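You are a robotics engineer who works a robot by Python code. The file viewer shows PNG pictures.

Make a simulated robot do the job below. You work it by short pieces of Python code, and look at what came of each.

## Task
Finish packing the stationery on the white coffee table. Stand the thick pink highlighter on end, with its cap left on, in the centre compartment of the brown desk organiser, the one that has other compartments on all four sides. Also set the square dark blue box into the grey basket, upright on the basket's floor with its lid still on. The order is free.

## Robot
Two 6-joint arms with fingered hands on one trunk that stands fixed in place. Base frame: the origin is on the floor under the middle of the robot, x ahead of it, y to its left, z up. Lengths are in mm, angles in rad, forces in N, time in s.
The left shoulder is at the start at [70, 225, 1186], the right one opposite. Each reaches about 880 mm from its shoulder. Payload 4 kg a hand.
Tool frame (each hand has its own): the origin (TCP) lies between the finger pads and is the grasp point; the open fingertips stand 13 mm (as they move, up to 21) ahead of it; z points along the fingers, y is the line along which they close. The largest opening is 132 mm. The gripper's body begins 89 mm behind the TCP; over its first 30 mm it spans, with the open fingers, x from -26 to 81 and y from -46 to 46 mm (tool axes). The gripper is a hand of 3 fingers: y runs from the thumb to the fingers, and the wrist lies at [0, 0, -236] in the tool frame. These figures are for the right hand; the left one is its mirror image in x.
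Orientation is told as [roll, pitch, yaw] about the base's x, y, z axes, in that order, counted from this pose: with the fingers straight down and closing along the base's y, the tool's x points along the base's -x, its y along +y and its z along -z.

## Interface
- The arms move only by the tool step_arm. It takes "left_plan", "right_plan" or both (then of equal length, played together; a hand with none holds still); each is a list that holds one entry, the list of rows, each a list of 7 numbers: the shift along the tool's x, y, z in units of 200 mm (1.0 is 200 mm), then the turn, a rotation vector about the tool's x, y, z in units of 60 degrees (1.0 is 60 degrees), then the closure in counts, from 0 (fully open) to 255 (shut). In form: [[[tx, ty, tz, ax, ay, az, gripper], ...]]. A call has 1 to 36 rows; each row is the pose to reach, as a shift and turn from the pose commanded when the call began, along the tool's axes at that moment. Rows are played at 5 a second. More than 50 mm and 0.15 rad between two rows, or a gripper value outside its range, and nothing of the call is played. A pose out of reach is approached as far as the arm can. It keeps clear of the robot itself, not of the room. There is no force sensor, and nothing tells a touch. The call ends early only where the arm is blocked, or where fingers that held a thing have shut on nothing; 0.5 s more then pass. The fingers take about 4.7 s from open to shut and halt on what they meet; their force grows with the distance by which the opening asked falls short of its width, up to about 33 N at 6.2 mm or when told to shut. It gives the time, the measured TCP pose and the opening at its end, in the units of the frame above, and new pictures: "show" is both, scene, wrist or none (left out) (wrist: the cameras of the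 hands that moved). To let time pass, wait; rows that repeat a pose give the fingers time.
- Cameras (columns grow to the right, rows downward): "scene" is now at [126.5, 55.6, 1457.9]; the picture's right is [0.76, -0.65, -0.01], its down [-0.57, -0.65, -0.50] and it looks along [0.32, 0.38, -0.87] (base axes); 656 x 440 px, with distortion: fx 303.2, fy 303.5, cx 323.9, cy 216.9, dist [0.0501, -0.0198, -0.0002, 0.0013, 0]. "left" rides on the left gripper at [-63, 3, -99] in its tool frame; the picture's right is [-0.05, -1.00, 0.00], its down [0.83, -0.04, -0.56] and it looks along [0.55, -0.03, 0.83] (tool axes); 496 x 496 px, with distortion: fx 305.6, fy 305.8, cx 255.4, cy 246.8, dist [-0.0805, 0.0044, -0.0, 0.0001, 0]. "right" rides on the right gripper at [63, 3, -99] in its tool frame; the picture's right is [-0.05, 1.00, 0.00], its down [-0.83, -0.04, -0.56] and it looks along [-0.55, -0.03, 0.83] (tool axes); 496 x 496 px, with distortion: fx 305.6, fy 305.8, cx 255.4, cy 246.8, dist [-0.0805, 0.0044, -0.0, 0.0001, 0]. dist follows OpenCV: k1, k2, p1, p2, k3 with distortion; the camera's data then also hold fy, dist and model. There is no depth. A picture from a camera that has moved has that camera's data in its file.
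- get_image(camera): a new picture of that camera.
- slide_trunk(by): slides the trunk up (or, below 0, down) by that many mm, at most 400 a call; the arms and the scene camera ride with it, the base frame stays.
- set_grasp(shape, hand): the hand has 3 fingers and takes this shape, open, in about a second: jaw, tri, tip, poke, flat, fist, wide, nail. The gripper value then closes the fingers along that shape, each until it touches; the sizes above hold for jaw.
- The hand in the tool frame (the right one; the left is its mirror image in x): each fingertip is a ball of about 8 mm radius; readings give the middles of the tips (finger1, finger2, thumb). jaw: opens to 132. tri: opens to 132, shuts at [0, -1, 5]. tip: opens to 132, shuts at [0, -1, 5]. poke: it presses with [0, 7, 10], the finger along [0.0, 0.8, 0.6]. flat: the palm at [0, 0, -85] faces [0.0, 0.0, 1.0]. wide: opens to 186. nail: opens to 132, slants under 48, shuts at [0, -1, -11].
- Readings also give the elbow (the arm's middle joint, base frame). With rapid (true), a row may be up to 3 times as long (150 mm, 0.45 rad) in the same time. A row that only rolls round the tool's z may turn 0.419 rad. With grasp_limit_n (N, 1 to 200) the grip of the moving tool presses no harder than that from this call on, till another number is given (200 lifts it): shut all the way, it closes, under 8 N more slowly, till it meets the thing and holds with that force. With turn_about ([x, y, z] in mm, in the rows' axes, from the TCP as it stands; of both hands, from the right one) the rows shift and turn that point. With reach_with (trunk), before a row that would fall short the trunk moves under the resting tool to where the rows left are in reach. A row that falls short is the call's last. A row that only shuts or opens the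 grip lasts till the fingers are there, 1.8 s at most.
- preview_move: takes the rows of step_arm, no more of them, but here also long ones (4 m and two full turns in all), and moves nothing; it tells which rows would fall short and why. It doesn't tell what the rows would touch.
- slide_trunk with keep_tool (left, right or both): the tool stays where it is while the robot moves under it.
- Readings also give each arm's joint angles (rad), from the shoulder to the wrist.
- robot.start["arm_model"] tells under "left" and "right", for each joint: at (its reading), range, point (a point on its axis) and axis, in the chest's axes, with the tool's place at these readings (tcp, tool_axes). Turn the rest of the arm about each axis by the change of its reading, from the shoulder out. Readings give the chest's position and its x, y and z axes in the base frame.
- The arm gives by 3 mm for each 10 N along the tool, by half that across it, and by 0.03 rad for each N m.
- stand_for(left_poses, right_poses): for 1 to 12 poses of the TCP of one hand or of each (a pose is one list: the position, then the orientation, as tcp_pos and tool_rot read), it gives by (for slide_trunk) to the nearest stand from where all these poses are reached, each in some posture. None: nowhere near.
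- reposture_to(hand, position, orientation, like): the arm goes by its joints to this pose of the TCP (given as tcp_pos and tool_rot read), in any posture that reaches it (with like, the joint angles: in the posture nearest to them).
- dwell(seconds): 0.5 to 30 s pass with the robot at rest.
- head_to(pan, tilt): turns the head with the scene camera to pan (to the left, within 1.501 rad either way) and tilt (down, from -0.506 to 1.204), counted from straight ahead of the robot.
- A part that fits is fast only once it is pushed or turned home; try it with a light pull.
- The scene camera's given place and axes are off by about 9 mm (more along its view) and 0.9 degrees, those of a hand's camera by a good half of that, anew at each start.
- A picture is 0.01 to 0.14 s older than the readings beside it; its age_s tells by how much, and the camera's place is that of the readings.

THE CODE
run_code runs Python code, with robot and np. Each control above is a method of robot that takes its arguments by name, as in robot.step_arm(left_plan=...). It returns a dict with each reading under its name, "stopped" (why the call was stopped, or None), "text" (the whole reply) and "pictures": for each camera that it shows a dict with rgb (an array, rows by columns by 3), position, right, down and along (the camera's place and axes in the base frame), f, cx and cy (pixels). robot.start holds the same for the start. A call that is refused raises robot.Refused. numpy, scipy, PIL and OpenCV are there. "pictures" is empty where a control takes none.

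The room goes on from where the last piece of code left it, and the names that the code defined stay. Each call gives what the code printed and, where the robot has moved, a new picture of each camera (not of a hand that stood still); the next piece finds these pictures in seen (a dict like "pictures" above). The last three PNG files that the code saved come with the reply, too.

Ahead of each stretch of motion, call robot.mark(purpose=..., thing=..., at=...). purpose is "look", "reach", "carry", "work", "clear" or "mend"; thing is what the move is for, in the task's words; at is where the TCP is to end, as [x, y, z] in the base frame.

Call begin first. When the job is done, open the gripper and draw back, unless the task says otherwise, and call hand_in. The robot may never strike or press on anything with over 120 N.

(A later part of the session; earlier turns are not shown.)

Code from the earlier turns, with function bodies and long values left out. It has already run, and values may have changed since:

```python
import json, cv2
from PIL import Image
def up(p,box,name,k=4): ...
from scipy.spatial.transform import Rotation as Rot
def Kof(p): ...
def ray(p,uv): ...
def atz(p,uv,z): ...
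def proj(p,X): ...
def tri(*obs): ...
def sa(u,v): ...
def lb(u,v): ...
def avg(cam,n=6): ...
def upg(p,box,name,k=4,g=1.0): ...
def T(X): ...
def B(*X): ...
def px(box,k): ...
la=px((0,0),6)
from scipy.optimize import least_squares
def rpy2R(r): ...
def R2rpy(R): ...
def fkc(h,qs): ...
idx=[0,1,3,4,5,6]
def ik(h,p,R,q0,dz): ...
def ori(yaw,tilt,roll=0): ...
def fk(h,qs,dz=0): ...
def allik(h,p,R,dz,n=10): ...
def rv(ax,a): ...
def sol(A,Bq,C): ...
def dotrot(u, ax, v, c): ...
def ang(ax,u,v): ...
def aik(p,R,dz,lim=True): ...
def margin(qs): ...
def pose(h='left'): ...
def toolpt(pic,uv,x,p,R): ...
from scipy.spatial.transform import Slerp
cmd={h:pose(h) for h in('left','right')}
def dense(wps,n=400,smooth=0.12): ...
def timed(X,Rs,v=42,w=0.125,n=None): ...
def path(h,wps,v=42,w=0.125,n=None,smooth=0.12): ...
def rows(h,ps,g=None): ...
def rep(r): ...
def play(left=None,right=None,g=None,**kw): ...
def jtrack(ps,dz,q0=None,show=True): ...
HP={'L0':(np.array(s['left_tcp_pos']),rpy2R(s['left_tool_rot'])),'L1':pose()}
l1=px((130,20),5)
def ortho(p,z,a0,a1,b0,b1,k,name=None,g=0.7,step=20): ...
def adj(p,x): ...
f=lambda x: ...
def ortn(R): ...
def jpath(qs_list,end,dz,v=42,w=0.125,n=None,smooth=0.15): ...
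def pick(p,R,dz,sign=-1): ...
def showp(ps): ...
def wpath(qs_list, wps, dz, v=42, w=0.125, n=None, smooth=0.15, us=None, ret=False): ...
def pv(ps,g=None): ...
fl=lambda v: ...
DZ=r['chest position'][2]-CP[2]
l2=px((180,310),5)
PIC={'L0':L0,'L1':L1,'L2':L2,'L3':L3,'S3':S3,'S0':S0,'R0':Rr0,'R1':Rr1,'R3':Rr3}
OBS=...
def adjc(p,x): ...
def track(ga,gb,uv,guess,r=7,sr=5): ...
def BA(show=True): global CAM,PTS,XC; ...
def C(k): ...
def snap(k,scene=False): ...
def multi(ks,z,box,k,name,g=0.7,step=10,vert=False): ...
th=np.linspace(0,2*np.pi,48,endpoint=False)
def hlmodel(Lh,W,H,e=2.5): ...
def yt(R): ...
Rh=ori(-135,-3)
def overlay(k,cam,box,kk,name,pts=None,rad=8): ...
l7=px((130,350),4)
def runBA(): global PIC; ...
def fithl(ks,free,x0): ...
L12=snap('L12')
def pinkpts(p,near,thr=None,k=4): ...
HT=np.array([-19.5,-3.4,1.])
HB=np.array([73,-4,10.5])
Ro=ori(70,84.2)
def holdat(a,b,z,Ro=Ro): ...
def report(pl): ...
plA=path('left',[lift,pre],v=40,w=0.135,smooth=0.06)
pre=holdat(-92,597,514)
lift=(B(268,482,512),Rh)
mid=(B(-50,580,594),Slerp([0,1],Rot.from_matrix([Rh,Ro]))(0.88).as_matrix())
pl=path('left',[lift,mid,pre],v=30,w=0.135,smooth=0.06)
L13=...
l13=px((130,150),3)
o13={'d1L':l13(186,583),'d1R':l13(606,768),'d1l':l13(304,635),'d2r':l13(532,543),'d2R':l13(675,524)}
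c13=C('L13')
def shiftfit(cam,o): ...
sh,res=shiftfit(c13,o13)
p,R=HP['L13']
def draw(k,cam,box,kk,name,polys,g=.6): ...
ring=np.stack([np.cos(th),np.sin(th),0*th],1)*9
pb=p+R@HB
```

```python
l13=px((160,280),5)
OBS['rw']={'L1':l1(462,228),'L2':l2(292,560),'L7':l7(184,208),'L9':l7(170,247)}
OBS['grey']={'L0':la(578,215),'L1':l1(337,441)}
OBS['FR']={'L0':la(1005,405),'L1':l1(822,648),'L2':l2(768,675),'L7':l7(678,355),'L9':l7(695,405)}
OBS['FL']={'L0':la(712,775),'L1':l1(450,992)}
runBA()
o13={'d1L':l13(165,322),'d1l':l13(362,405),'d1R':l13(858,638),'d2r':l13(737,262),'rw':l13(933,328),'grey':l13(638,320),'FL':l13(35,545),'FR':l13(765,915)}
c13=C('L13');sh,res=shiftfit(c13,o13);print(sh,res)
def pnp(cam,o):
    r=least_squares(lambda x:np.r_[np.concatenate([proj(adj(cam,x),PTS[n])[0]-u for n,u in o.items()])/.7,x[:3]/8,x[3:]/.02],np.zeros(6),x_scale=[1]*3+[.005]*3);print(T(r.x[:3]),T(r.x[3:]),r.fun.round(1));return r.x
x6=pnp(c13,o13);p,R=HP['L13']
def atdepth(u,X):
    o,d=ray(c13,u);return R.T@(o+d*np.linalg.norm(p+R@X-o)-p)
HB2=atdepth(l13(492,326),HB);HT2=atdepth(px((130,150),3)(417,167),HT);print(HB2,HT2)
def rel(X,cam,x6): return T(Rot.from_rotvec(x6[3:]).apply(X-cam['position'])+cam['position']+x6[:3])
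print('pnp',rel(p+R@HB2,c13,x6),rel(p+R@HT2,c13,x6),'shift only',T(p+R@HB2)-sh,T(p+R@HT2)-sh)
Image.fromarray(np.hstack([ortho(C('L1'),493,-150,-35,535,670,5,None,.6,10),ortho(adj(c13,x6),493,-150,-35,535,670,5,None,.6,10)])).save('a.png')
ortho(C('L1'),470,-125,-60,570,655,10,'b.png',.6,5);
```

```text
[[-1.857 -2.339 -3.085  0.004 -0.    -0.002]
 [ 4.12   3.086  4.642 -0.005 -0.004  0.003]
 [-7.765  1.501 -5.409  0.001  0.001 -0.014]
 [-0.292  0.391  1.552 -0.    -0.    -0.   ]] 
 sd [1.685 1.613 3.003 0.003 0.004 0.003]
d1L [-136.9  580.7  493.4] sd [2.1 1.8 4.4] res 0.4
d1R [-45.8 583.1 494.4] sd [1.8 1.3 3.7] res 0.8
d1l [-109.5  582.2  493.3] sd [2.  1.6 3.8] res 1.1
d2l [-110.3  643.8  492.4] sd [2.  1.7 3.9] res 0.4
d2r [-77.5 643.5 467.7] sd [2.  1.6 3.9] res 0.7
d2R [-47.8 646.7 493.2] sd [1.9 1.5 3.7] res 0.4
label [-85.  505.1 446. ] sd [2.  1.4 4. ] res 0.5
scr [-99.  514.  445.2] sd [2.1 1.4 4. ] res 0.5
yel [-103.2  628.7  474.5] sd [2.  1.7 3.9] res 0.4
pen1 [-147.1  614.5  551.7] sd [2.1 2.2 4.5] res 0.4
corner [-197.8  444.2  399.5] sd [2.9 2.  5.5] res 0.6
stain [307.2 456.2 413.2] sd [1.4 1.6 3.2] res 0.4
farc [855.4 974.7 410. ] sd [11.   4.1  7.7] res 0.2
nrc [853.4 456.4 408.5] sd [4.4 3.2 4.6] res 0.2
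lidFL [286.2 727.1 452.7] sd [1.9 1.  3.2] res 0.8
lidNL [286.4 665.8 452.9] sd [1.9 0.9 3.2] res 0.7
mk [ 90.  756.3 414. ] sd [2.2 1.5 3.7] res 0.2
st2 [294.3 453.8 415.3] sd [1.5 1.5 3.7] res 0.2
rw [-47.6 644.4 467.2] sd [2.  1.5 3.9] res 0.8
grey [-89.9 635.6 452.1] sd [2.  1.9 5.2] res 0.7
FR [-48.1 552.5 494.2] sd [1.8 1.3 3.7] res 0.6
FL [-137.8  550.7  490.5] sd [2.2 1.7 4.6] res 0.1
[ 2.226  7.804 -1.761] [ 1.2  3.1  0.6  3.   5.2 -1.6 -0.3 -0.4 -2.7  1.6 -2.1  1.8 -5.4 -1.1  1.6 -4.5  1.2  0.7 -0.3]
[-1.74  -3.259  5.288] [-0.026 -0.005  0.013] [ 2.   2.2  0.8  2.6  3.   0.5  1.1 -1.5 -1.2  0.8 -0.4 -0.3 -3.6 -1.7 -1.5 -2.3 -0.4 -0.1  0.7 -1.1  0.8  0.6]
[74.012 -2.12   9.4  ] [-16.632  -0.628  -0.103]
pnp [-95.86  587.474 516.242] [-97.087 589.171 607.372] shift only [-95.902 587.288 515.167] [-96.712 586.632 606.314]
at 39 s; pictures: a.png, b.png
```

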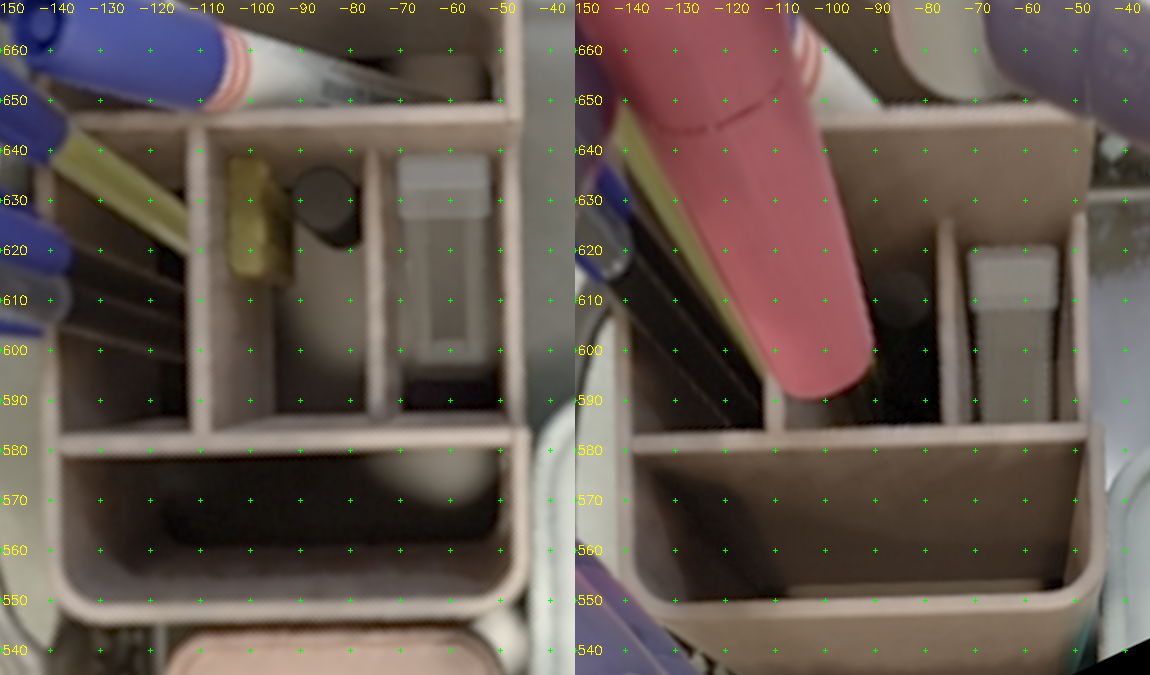

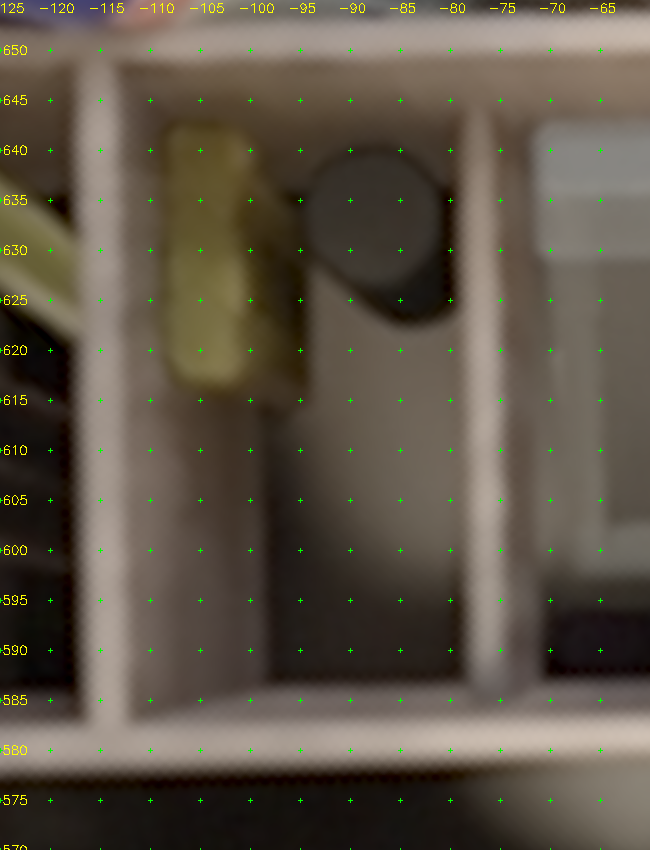

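```python
w=(cmd['left'][0]+B(3.5,13,-17),Ro)
r=play(path('left',[w],v=12))
L14=snap('L14')
upg(L14,(160,260,380,480),'a.png',5,.6)
c14=C('L14');p,R=HP['L14']
print({n:((proj(adj(c14,x6),PTS[n])[0]+.5-[160,260])*5).round() for n in o13})
```

```text
t 39.6 stopped None chest [16.7, 0.4, 867.9] [0.0192, 0.0, 0.9998]
left tab [-91.7 605.4 571. ] err [-0.9 -0.2  0.3] [-0.003  0.005 -0.003] w 17.4 q [1.763, 0.312, 0.0, 2.22, -2.192, -1.803, -1.22]
right tab [477.8 266.2 468.8] err [-2.2 -3.8 -2.8] [ 0.011 -0.006 -0.002] w 132.0 q [2.084, -0.243, 0.0, 1.681, 0.298, -0.374, -1.625]
{'d1L': array([ 59., 445.]), 'd1l': array([268., 540.]), 'd1R': array([826., 800.]), 'd2r': array([701., 365.]), 'rw': array([905., 447.]), 'grey': array([589., 432.]), 'FL': array([-119.,  679.]), 'FR': array([ 695., 1112.])}
at 40 s; pictures: scene, left, a.png
```

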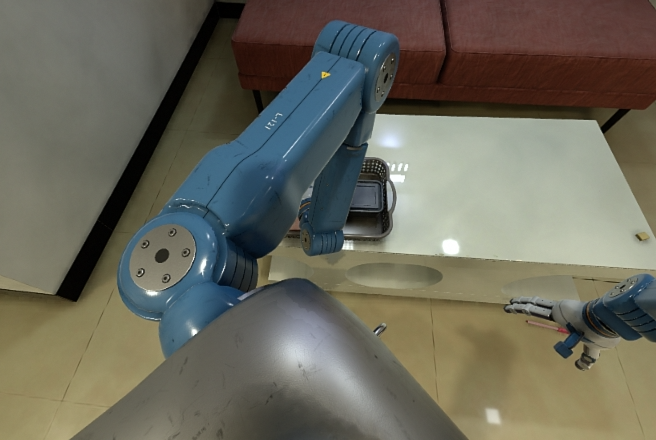

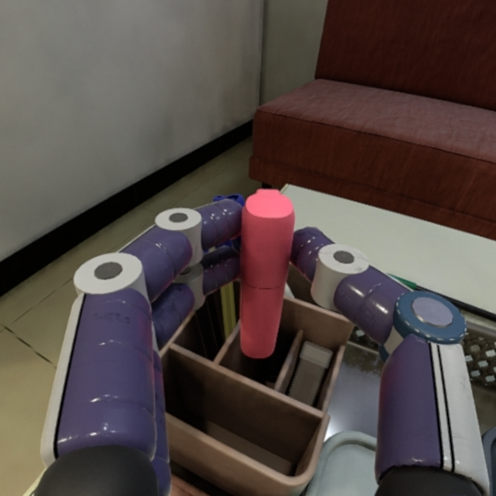

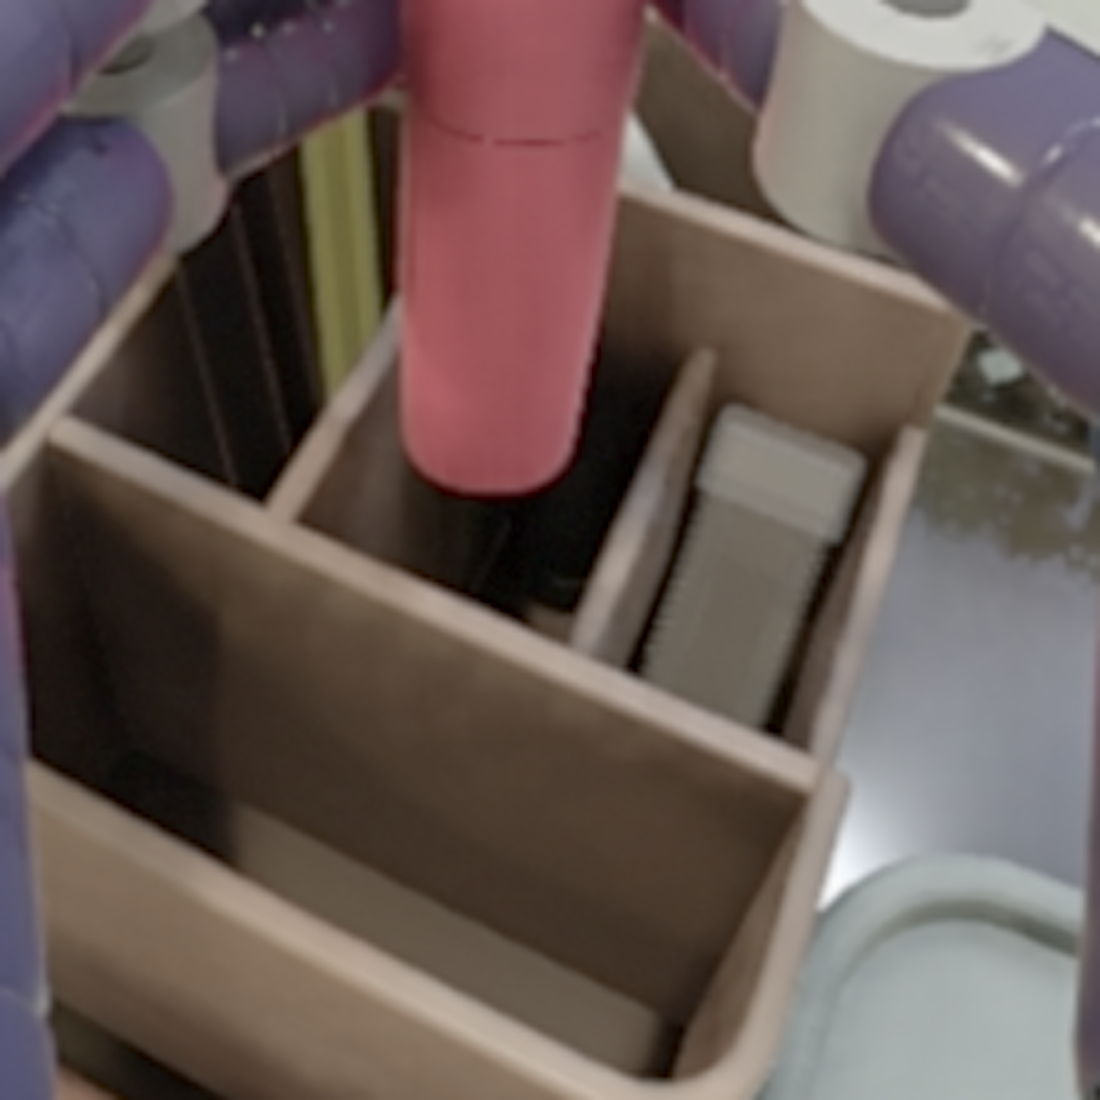

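```python
l14=px((160,260),5)
o14={'d1L':l14(52,425),'d1l':l14(273,525),'d1R':l14(825,785),'d2r':l14(706,355),'rw':l14(913,433)}
x7=pnp(c14,o14)
print('bottom',rel(p+R@HB2,c14,x7),'top',rel(p+R@HT2,c14,x7))
for n,X in {'tip low':[20.5,17,5],'dip low':[21.5,30,-25],'pip low':[23,38,-55],'palm':[28,30,-89]}.items(): print(n,rel(p+R@np.array(X),c14,x7))
wi=(cmd['left'][0]+B(0.5,0,-53),Ro)
pl=path('left',[wi],v=13);report(pl)
```

```text
[ 0.228 -3.969  2.107] [-0.023  0.003  0.02 ] [ 1.4  0.5 -1.9 -0.6  1.1 -0.  -0.3 -0.5 -0.4  0.7 -0.3 -0.4  0.3 -0.7  0.9  1. ]
bottom [-92.787 599.631 496.641] top [-93.363 601.029 587.782]
tip low [-110.055  593.559  550.618]
dip low [-108.625  561.005  553.473]
pip low [-102.681  530.578  555.745]
palm [-80.476 503.175 554.747]
[-91. 606. 566.] end [-88. 610. 492.] cam [-55. 521. 646.] wr [  8. 393. 590.] el [ 53. 506. 885.] [ 1.75  0.3   2.21 -2.18 -1.8  -1.21]
[-91. 606. 557.] end [-88. 610. 483.] cam [-55. 521. 636.] wr [  9. 393. 581.] el [ 57. 504. 875.] [ 1.72  0.29  2.18 -2.17 -1.78 -1.2 ]
[-91. 606. 544.] end [-88. 610. 470.] cam [-55. 521. 624.] wr [  9. 393. 568.] el [ 63. 501. 863.] [ 1.68  0.27  2.14 -2.16 -1.77 -1.19]
[-90. 606. 532.] end [-88. 610. 458.] cam [-55. 521. 611.] wr [  9. 393. 555.] el [ 67. 498. 851.] [ 1.64  0.25  2.1  -2.15 -1.75 -1.18]
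[-90. 606. 522.] end [-88. 610. 449.] cam [-54. 521. 602.] wr [  9. 393. 546.] el [ 70. 496. 842.] [ 1.61  0.24  2.07 -2.14 -1.74 -1.17]
[-90. 606. 518.] end [-88. 610. 444.] cam [-54. 521. 597.] wr [  9. 393. 542.] el [ 71. 495. 837.] [ 1.6   0.23  2.06 -2.14 -1.74 -1.17]
6 every row is in reach
at 40 s; pictures: scene
```

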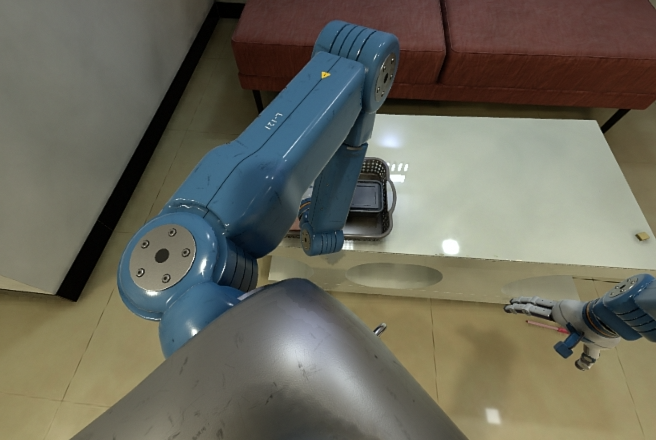

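```python
wi=(cmd['left'][0]+B(0.3,1.5,-53),Ro)
robot.mark(purpose='carry',thing='thick pink highlighter',at=fl(wi[0]))
r=play(path('left',[wi],v=13));print(r['left_fingertips'])
L15=snap('L15')
upg(L15,(100,160,400,480),'a.png',3.5,.6)
c15=C('L15');p,R=HP['L15']
print({n:((proj(adj(c15,x7),PTS[n])[0]+.5-[100,160])*3.5).round() for n in list(o13)+['d2R']})
```

```text
t 41.2 stopped None chest [16.5, 0.3, 867.9] [0.019, -0.0001, 0.9998]
left tab [-89.2 607.8 517. ] err [ 1.4  0.7 -0.7] [-0.    -0.001  0.   ] w 17.4 q [1.593, 0.237, 0.0, 2.049, -2.147, -1.733, -1.175]
right tab [477.7 266.2 469. ] err [-2.3 -3.8 -2.6] [ 0.011 -0.006 -0.002] w 132.0 q [2.084, -0.243, 0.0, 1.681, 0.298, -0.374, -1.625]
[[-11.8, 16.6, 5.0], [12.3, 16.7, 5.1], [0.6, -17.8, 3.9]]
{'d1L': array([162., 423.]), 'd1l': array([345., 497.]), 'd1R': array([864., 711.]), 'd2r': array([728., 413.]), 'rw': array([905., 476.]), 'grey': array([632., 479.]), 'FL': array([-17., 607.]), 'FR': array([748., 990.]), 'd2R': array([953., 348.])}
at 41 s; pictures: scene, left, a.png
```

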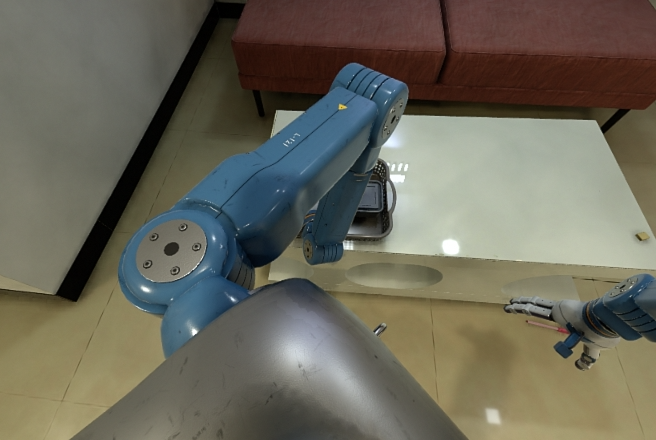

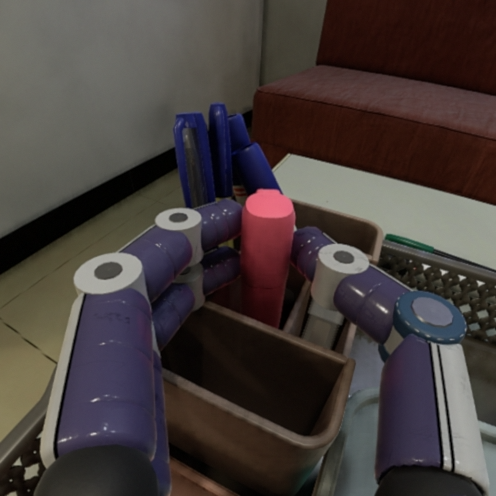

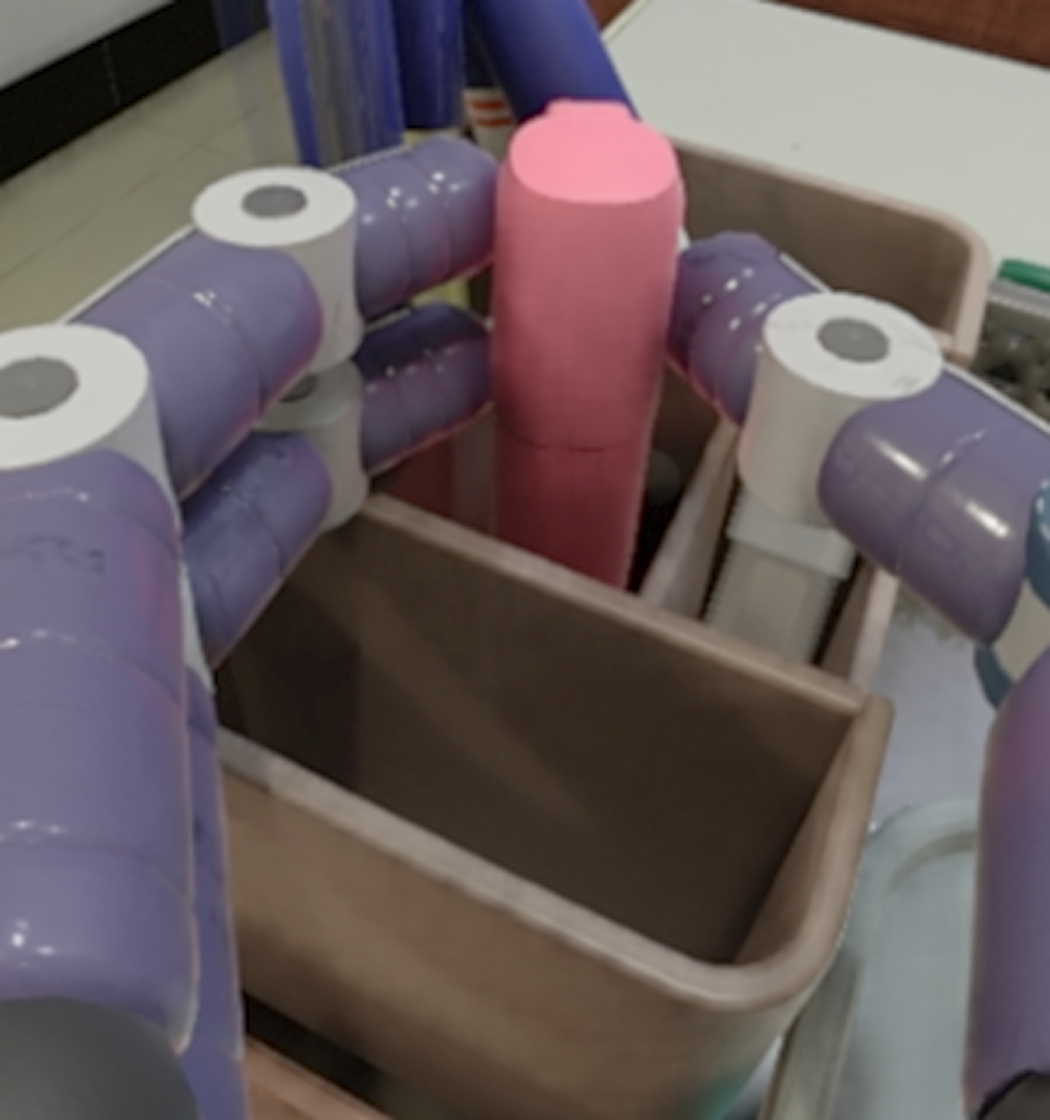

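```python
robot.mark(purpose='clear',thing='thick pink highlighter',at=fl(B(-70,570,605)))
r=play([wi],g=195);print(r['left_fingertips'])
L16=snap('L16')
upg(L16,(100,160,400,480),'a.png',3.5,.6)
```

```text
t 42.5 stopped None chest [16.6, 0.4, 867.9] [0.0192, 0.0, 0.9998]
left tab [-89.2 607.5 516.6] err [ 1.3  0.5 -1.1] [-0.002 -0.002 -0.001] w 31.6 q [1.593, 0.236, 0.0, 2.051, -2.147, -1.731, -1.173]
right tab [477.7 266.2 468.8] err [-2.3 -3.8 -2.8] [ 0.011 -0.006 -0.002] w 132.0 q [2.084, -0.243, 0.0, 1.681, 0.298, -0.374, -1.625]
[[-11.5, 22.8, 5.0], [12.0, 25.9, 4.7], [-0.2, -25.4, 3.8]]
at 42 s; pictures: scene, left, a.png
```

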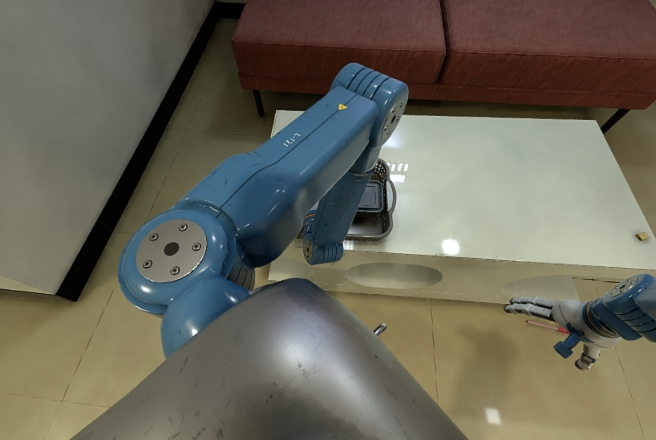

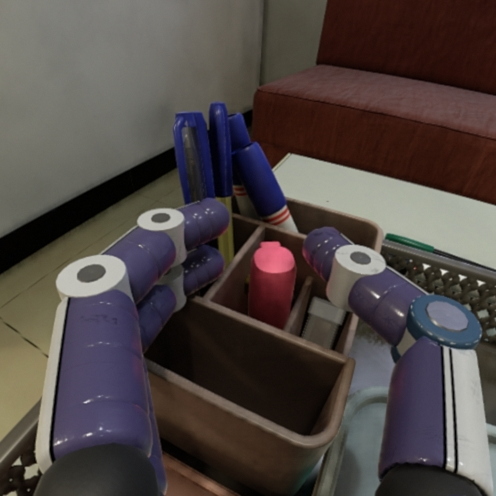

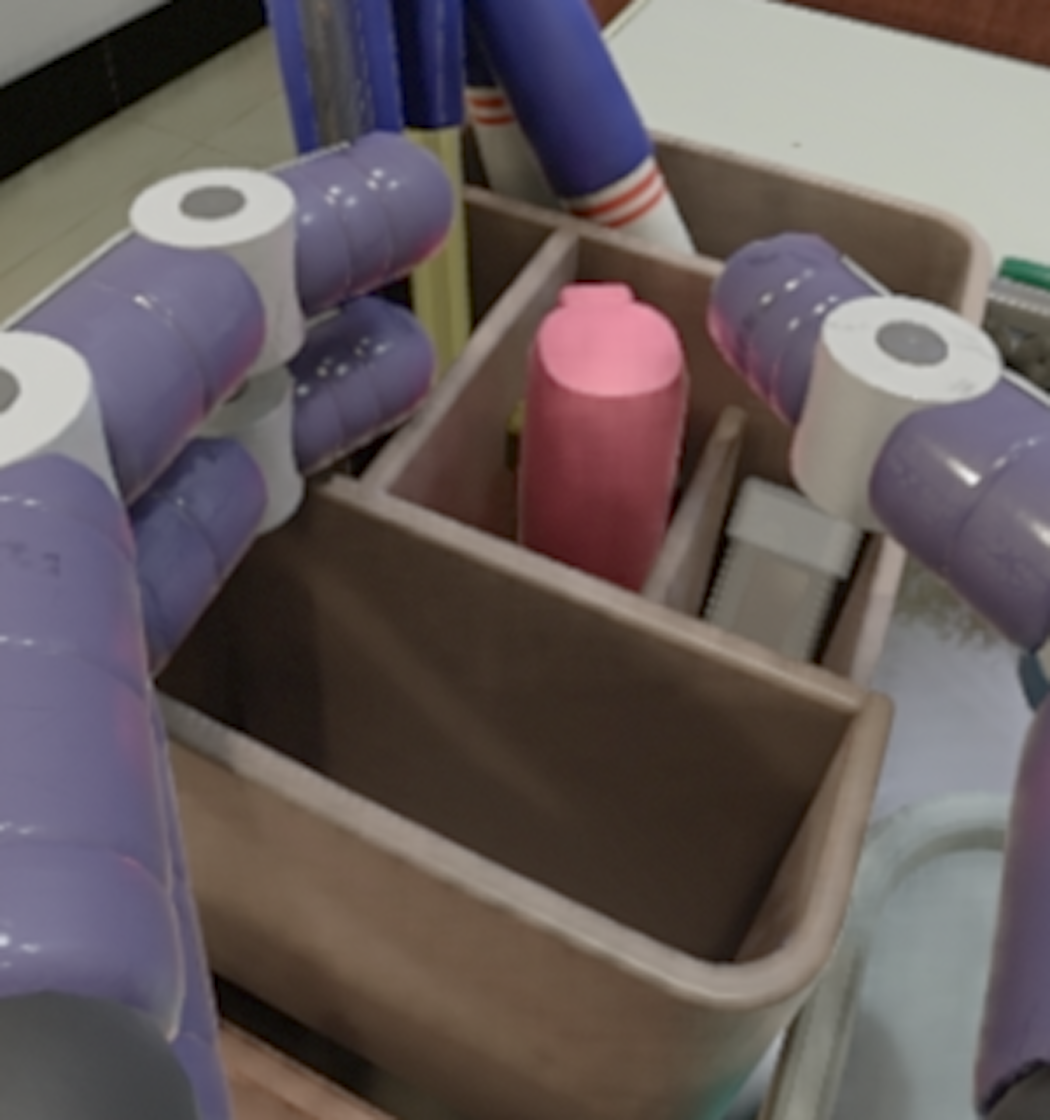

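```python
we=(B(-45,575,650),ori(88,76))
pl=path('left',[(B(-84,600,585),ori(73,84)),we],v=20,w=0.1);report(pl)
g=[];cur=195
for p,R in pl:
    if p[2]>590: cur=max(0,cur-50)
    g.append(cur)
g[-1]=0;print(g)
if pv(pl,g).startswith('every'):
    robot.mark(purpose='clear',thing='thick pink highlighter',at=fl(we[0]))
    r=play(pl,g=g)
    L17=snap('L17');S17=avg('scene')
    upg(L17,(100,200,420,496),'a.png',3.5,.6)
    upg(S17,(250,110,490,260),'b.png',5,0.7)
```

```text
[-90. 606. 524.] end [-88. 611. 451.] cam [-54. 522. 604.] wr [ 10. 394. 548.] el [ 70. 496. 844.] [ 1.62  0.24  2.07 -2.14 -1.74 -1.18]
[-89. 605. 537.] end [-86. 609. 464.] cam [-51. 521. 617.] wr [ 14. 394. 561.] el [ 71. 497. 858.] [ 1.66  0.24  2.11 -2.13 -1.74 -1.18]
[-87. 603. 555.] end [-85. 608. 481.] cam [-49. 520. 635.] wr [ 18. 393. 579.] el [ 71. 496. 877.] [ 1.72  0.24  2.16 -2.11 -1.74 -1.19]
[-85. 601. 573.] end [-83. 606. 499.] cam [-46. 519. 653.] wr [ 23. 393. 597.] el [ 71. 495. 896.] [ 1.78  0.24  2.21 -2.09 -1.74 -1.2 ]
[-81. 598. 590.] end [-78. 602. 516.] cam [-39. 518. 671.] wr [ 34. 393. 617.] el [ 77. 487. 919.] [ 1.85  0.2   2.25 -2.03 -1.69 -1.22]
[-72. 592. 605.] end [-68. 595. 531.] cam [-28. 517. 688.] wr [ 53. 396. 639.] el [ 94. 468. 947.] [ 1.94  0.12  2.27 -1.92 -1.58 -1.25]
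[-63. 587. 619.] end [-58. 587. 545.] cam [-16. 516. 706.] wr [ 73. 399. 661.] el [108. 445. 974.] [ 2.03  0.04  2.29 -1.8  -1.47 -1.3 ]
[-55. 581. 634.] end [-48. 580. 560.] cam [ -5. 515. 723.] wr [ 91. 402. 683.] el [ 118.  420. 1000.] [ 2.11 -0.04  2.29 -1.68 -1.36 -1.37]
[-48. 577. 645.] end [-41. 575. 571.] cam [  3. 515. 736.] wr [105. 406. 699.] el [ 123.  401. 1017.] [ 2.17 -0.09  2.28 -1.59 -1.29 -1.44]
[-45. 575. 650.] end [-37. 572. 577.] cam [  7. 515. 742.] wr [111. 408. 707.] el [ 125.  392. 1025.] [ 2.2  -0.11  2.28 -1.55 -1.26 -1.47]
10 every row is in reach
[195, 195, 195, 195, 195, 145, 95, 45, 0, 0]
t 44.9 stopped None chest [16.6, 0.4, 867.9] [0.0192, 0.0001, 0.9998]
left tab [-44.8 574.9 650. ] err [ 0.2 -0.1  0. ] [ 0.002 -0.002  0.002] w 130.6 q [2.197, -0.11, 0.0, 2.278, -1.548, -1.26, -1.464]
right tab [477.7 266.2 468.8] err [-2.3 -3.8 -2.8] [ 0.011 -0.006 -0.002] w 132.0 q [2.082, -0.243, 0.0, 1.681, 0.298, -0.374, -1.625]
at 45 s; pictures: scene, left, a.png, b.png
```

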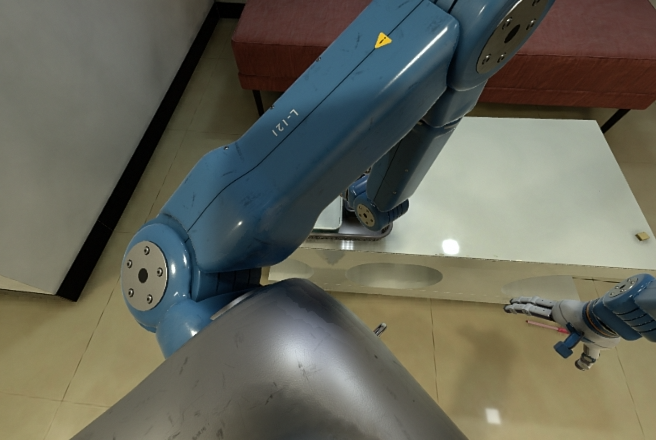

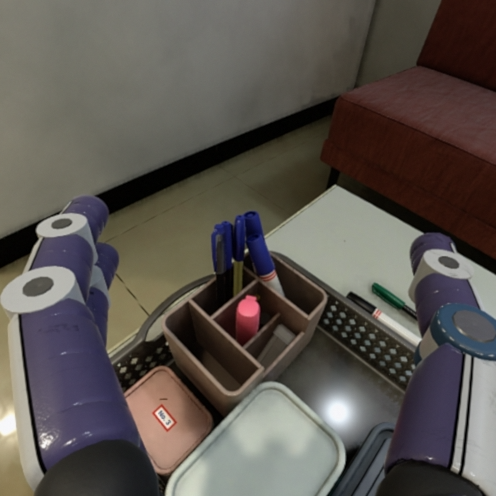

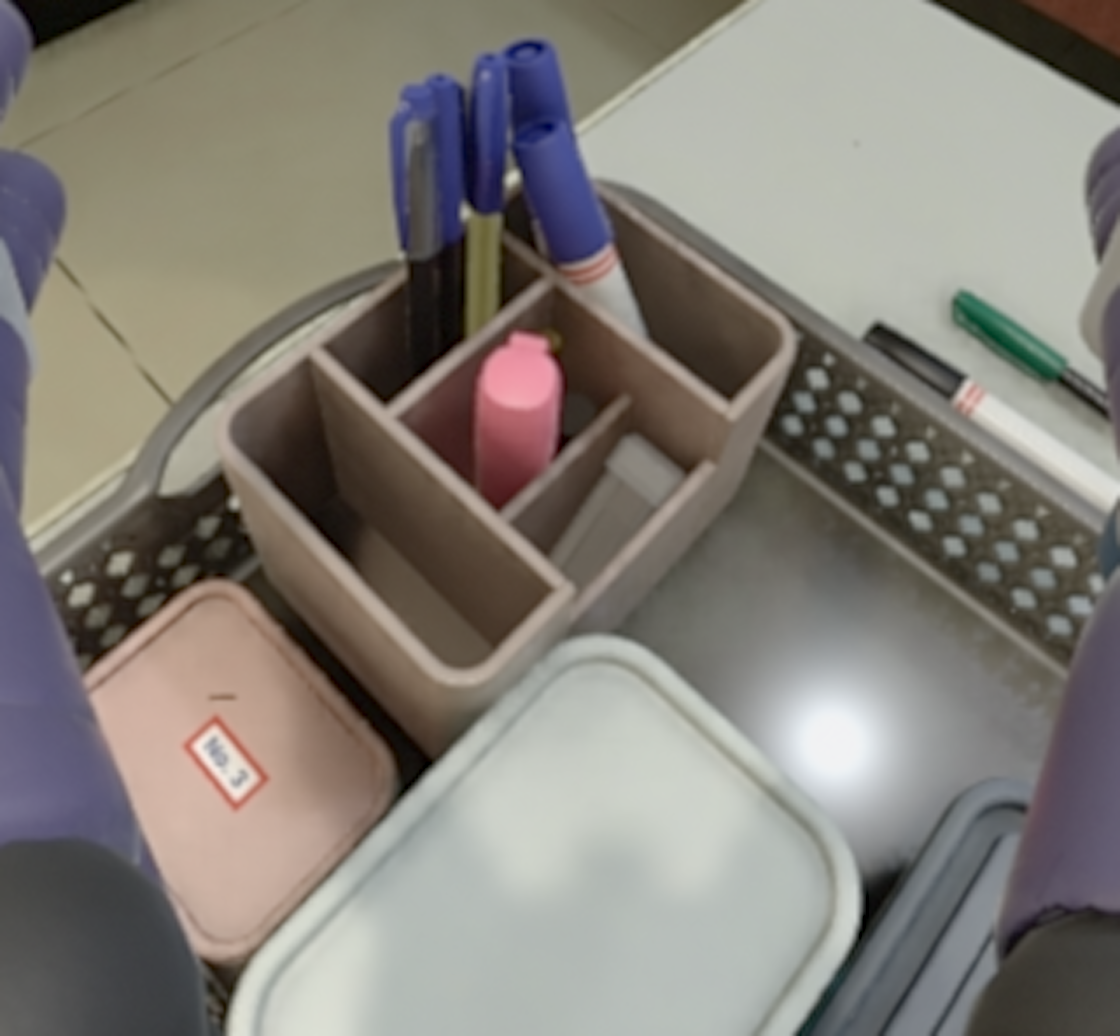

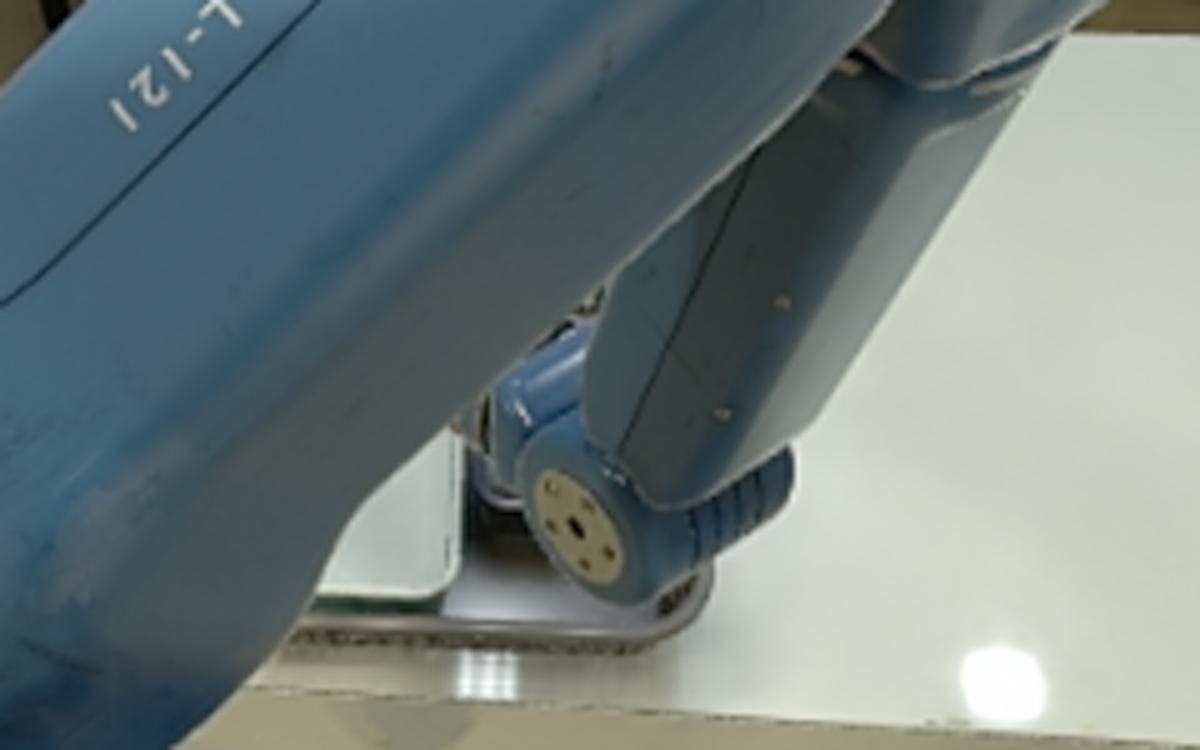

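```python
a=px((100,160),3.5);b=px((100,200),3.5)
for n,u,v in [('cap top',(610,345),(520,376)),('d1l',(362,492),(386,415)),('d2l',(570,228),(549,284)),('d1R',(868,705),(567,588)),('d2r',(735,412),(625,401))]:
    X,e=tri((C('L16'),a(*u)),(C('L17'),b(*v)));print(n,T(X).round(1),e)
```

```text
cap top [-86.2 616.9 505.1] [0.3, 0.3]
d1l [-105.7  589.2  495. ] [0.4, 0.4]
d2l [-104.4  647.   497.7] [0.0, 0.0]
d1R [-44.1 590.  493.4] [0.1, 0.1]
d2r [-73.2 647.7 471.7] [0.0, 0.0]
at 45 s; pictures: none, as the robot has not moved
```

Request:
hand_in()

```text
Handed in.
```

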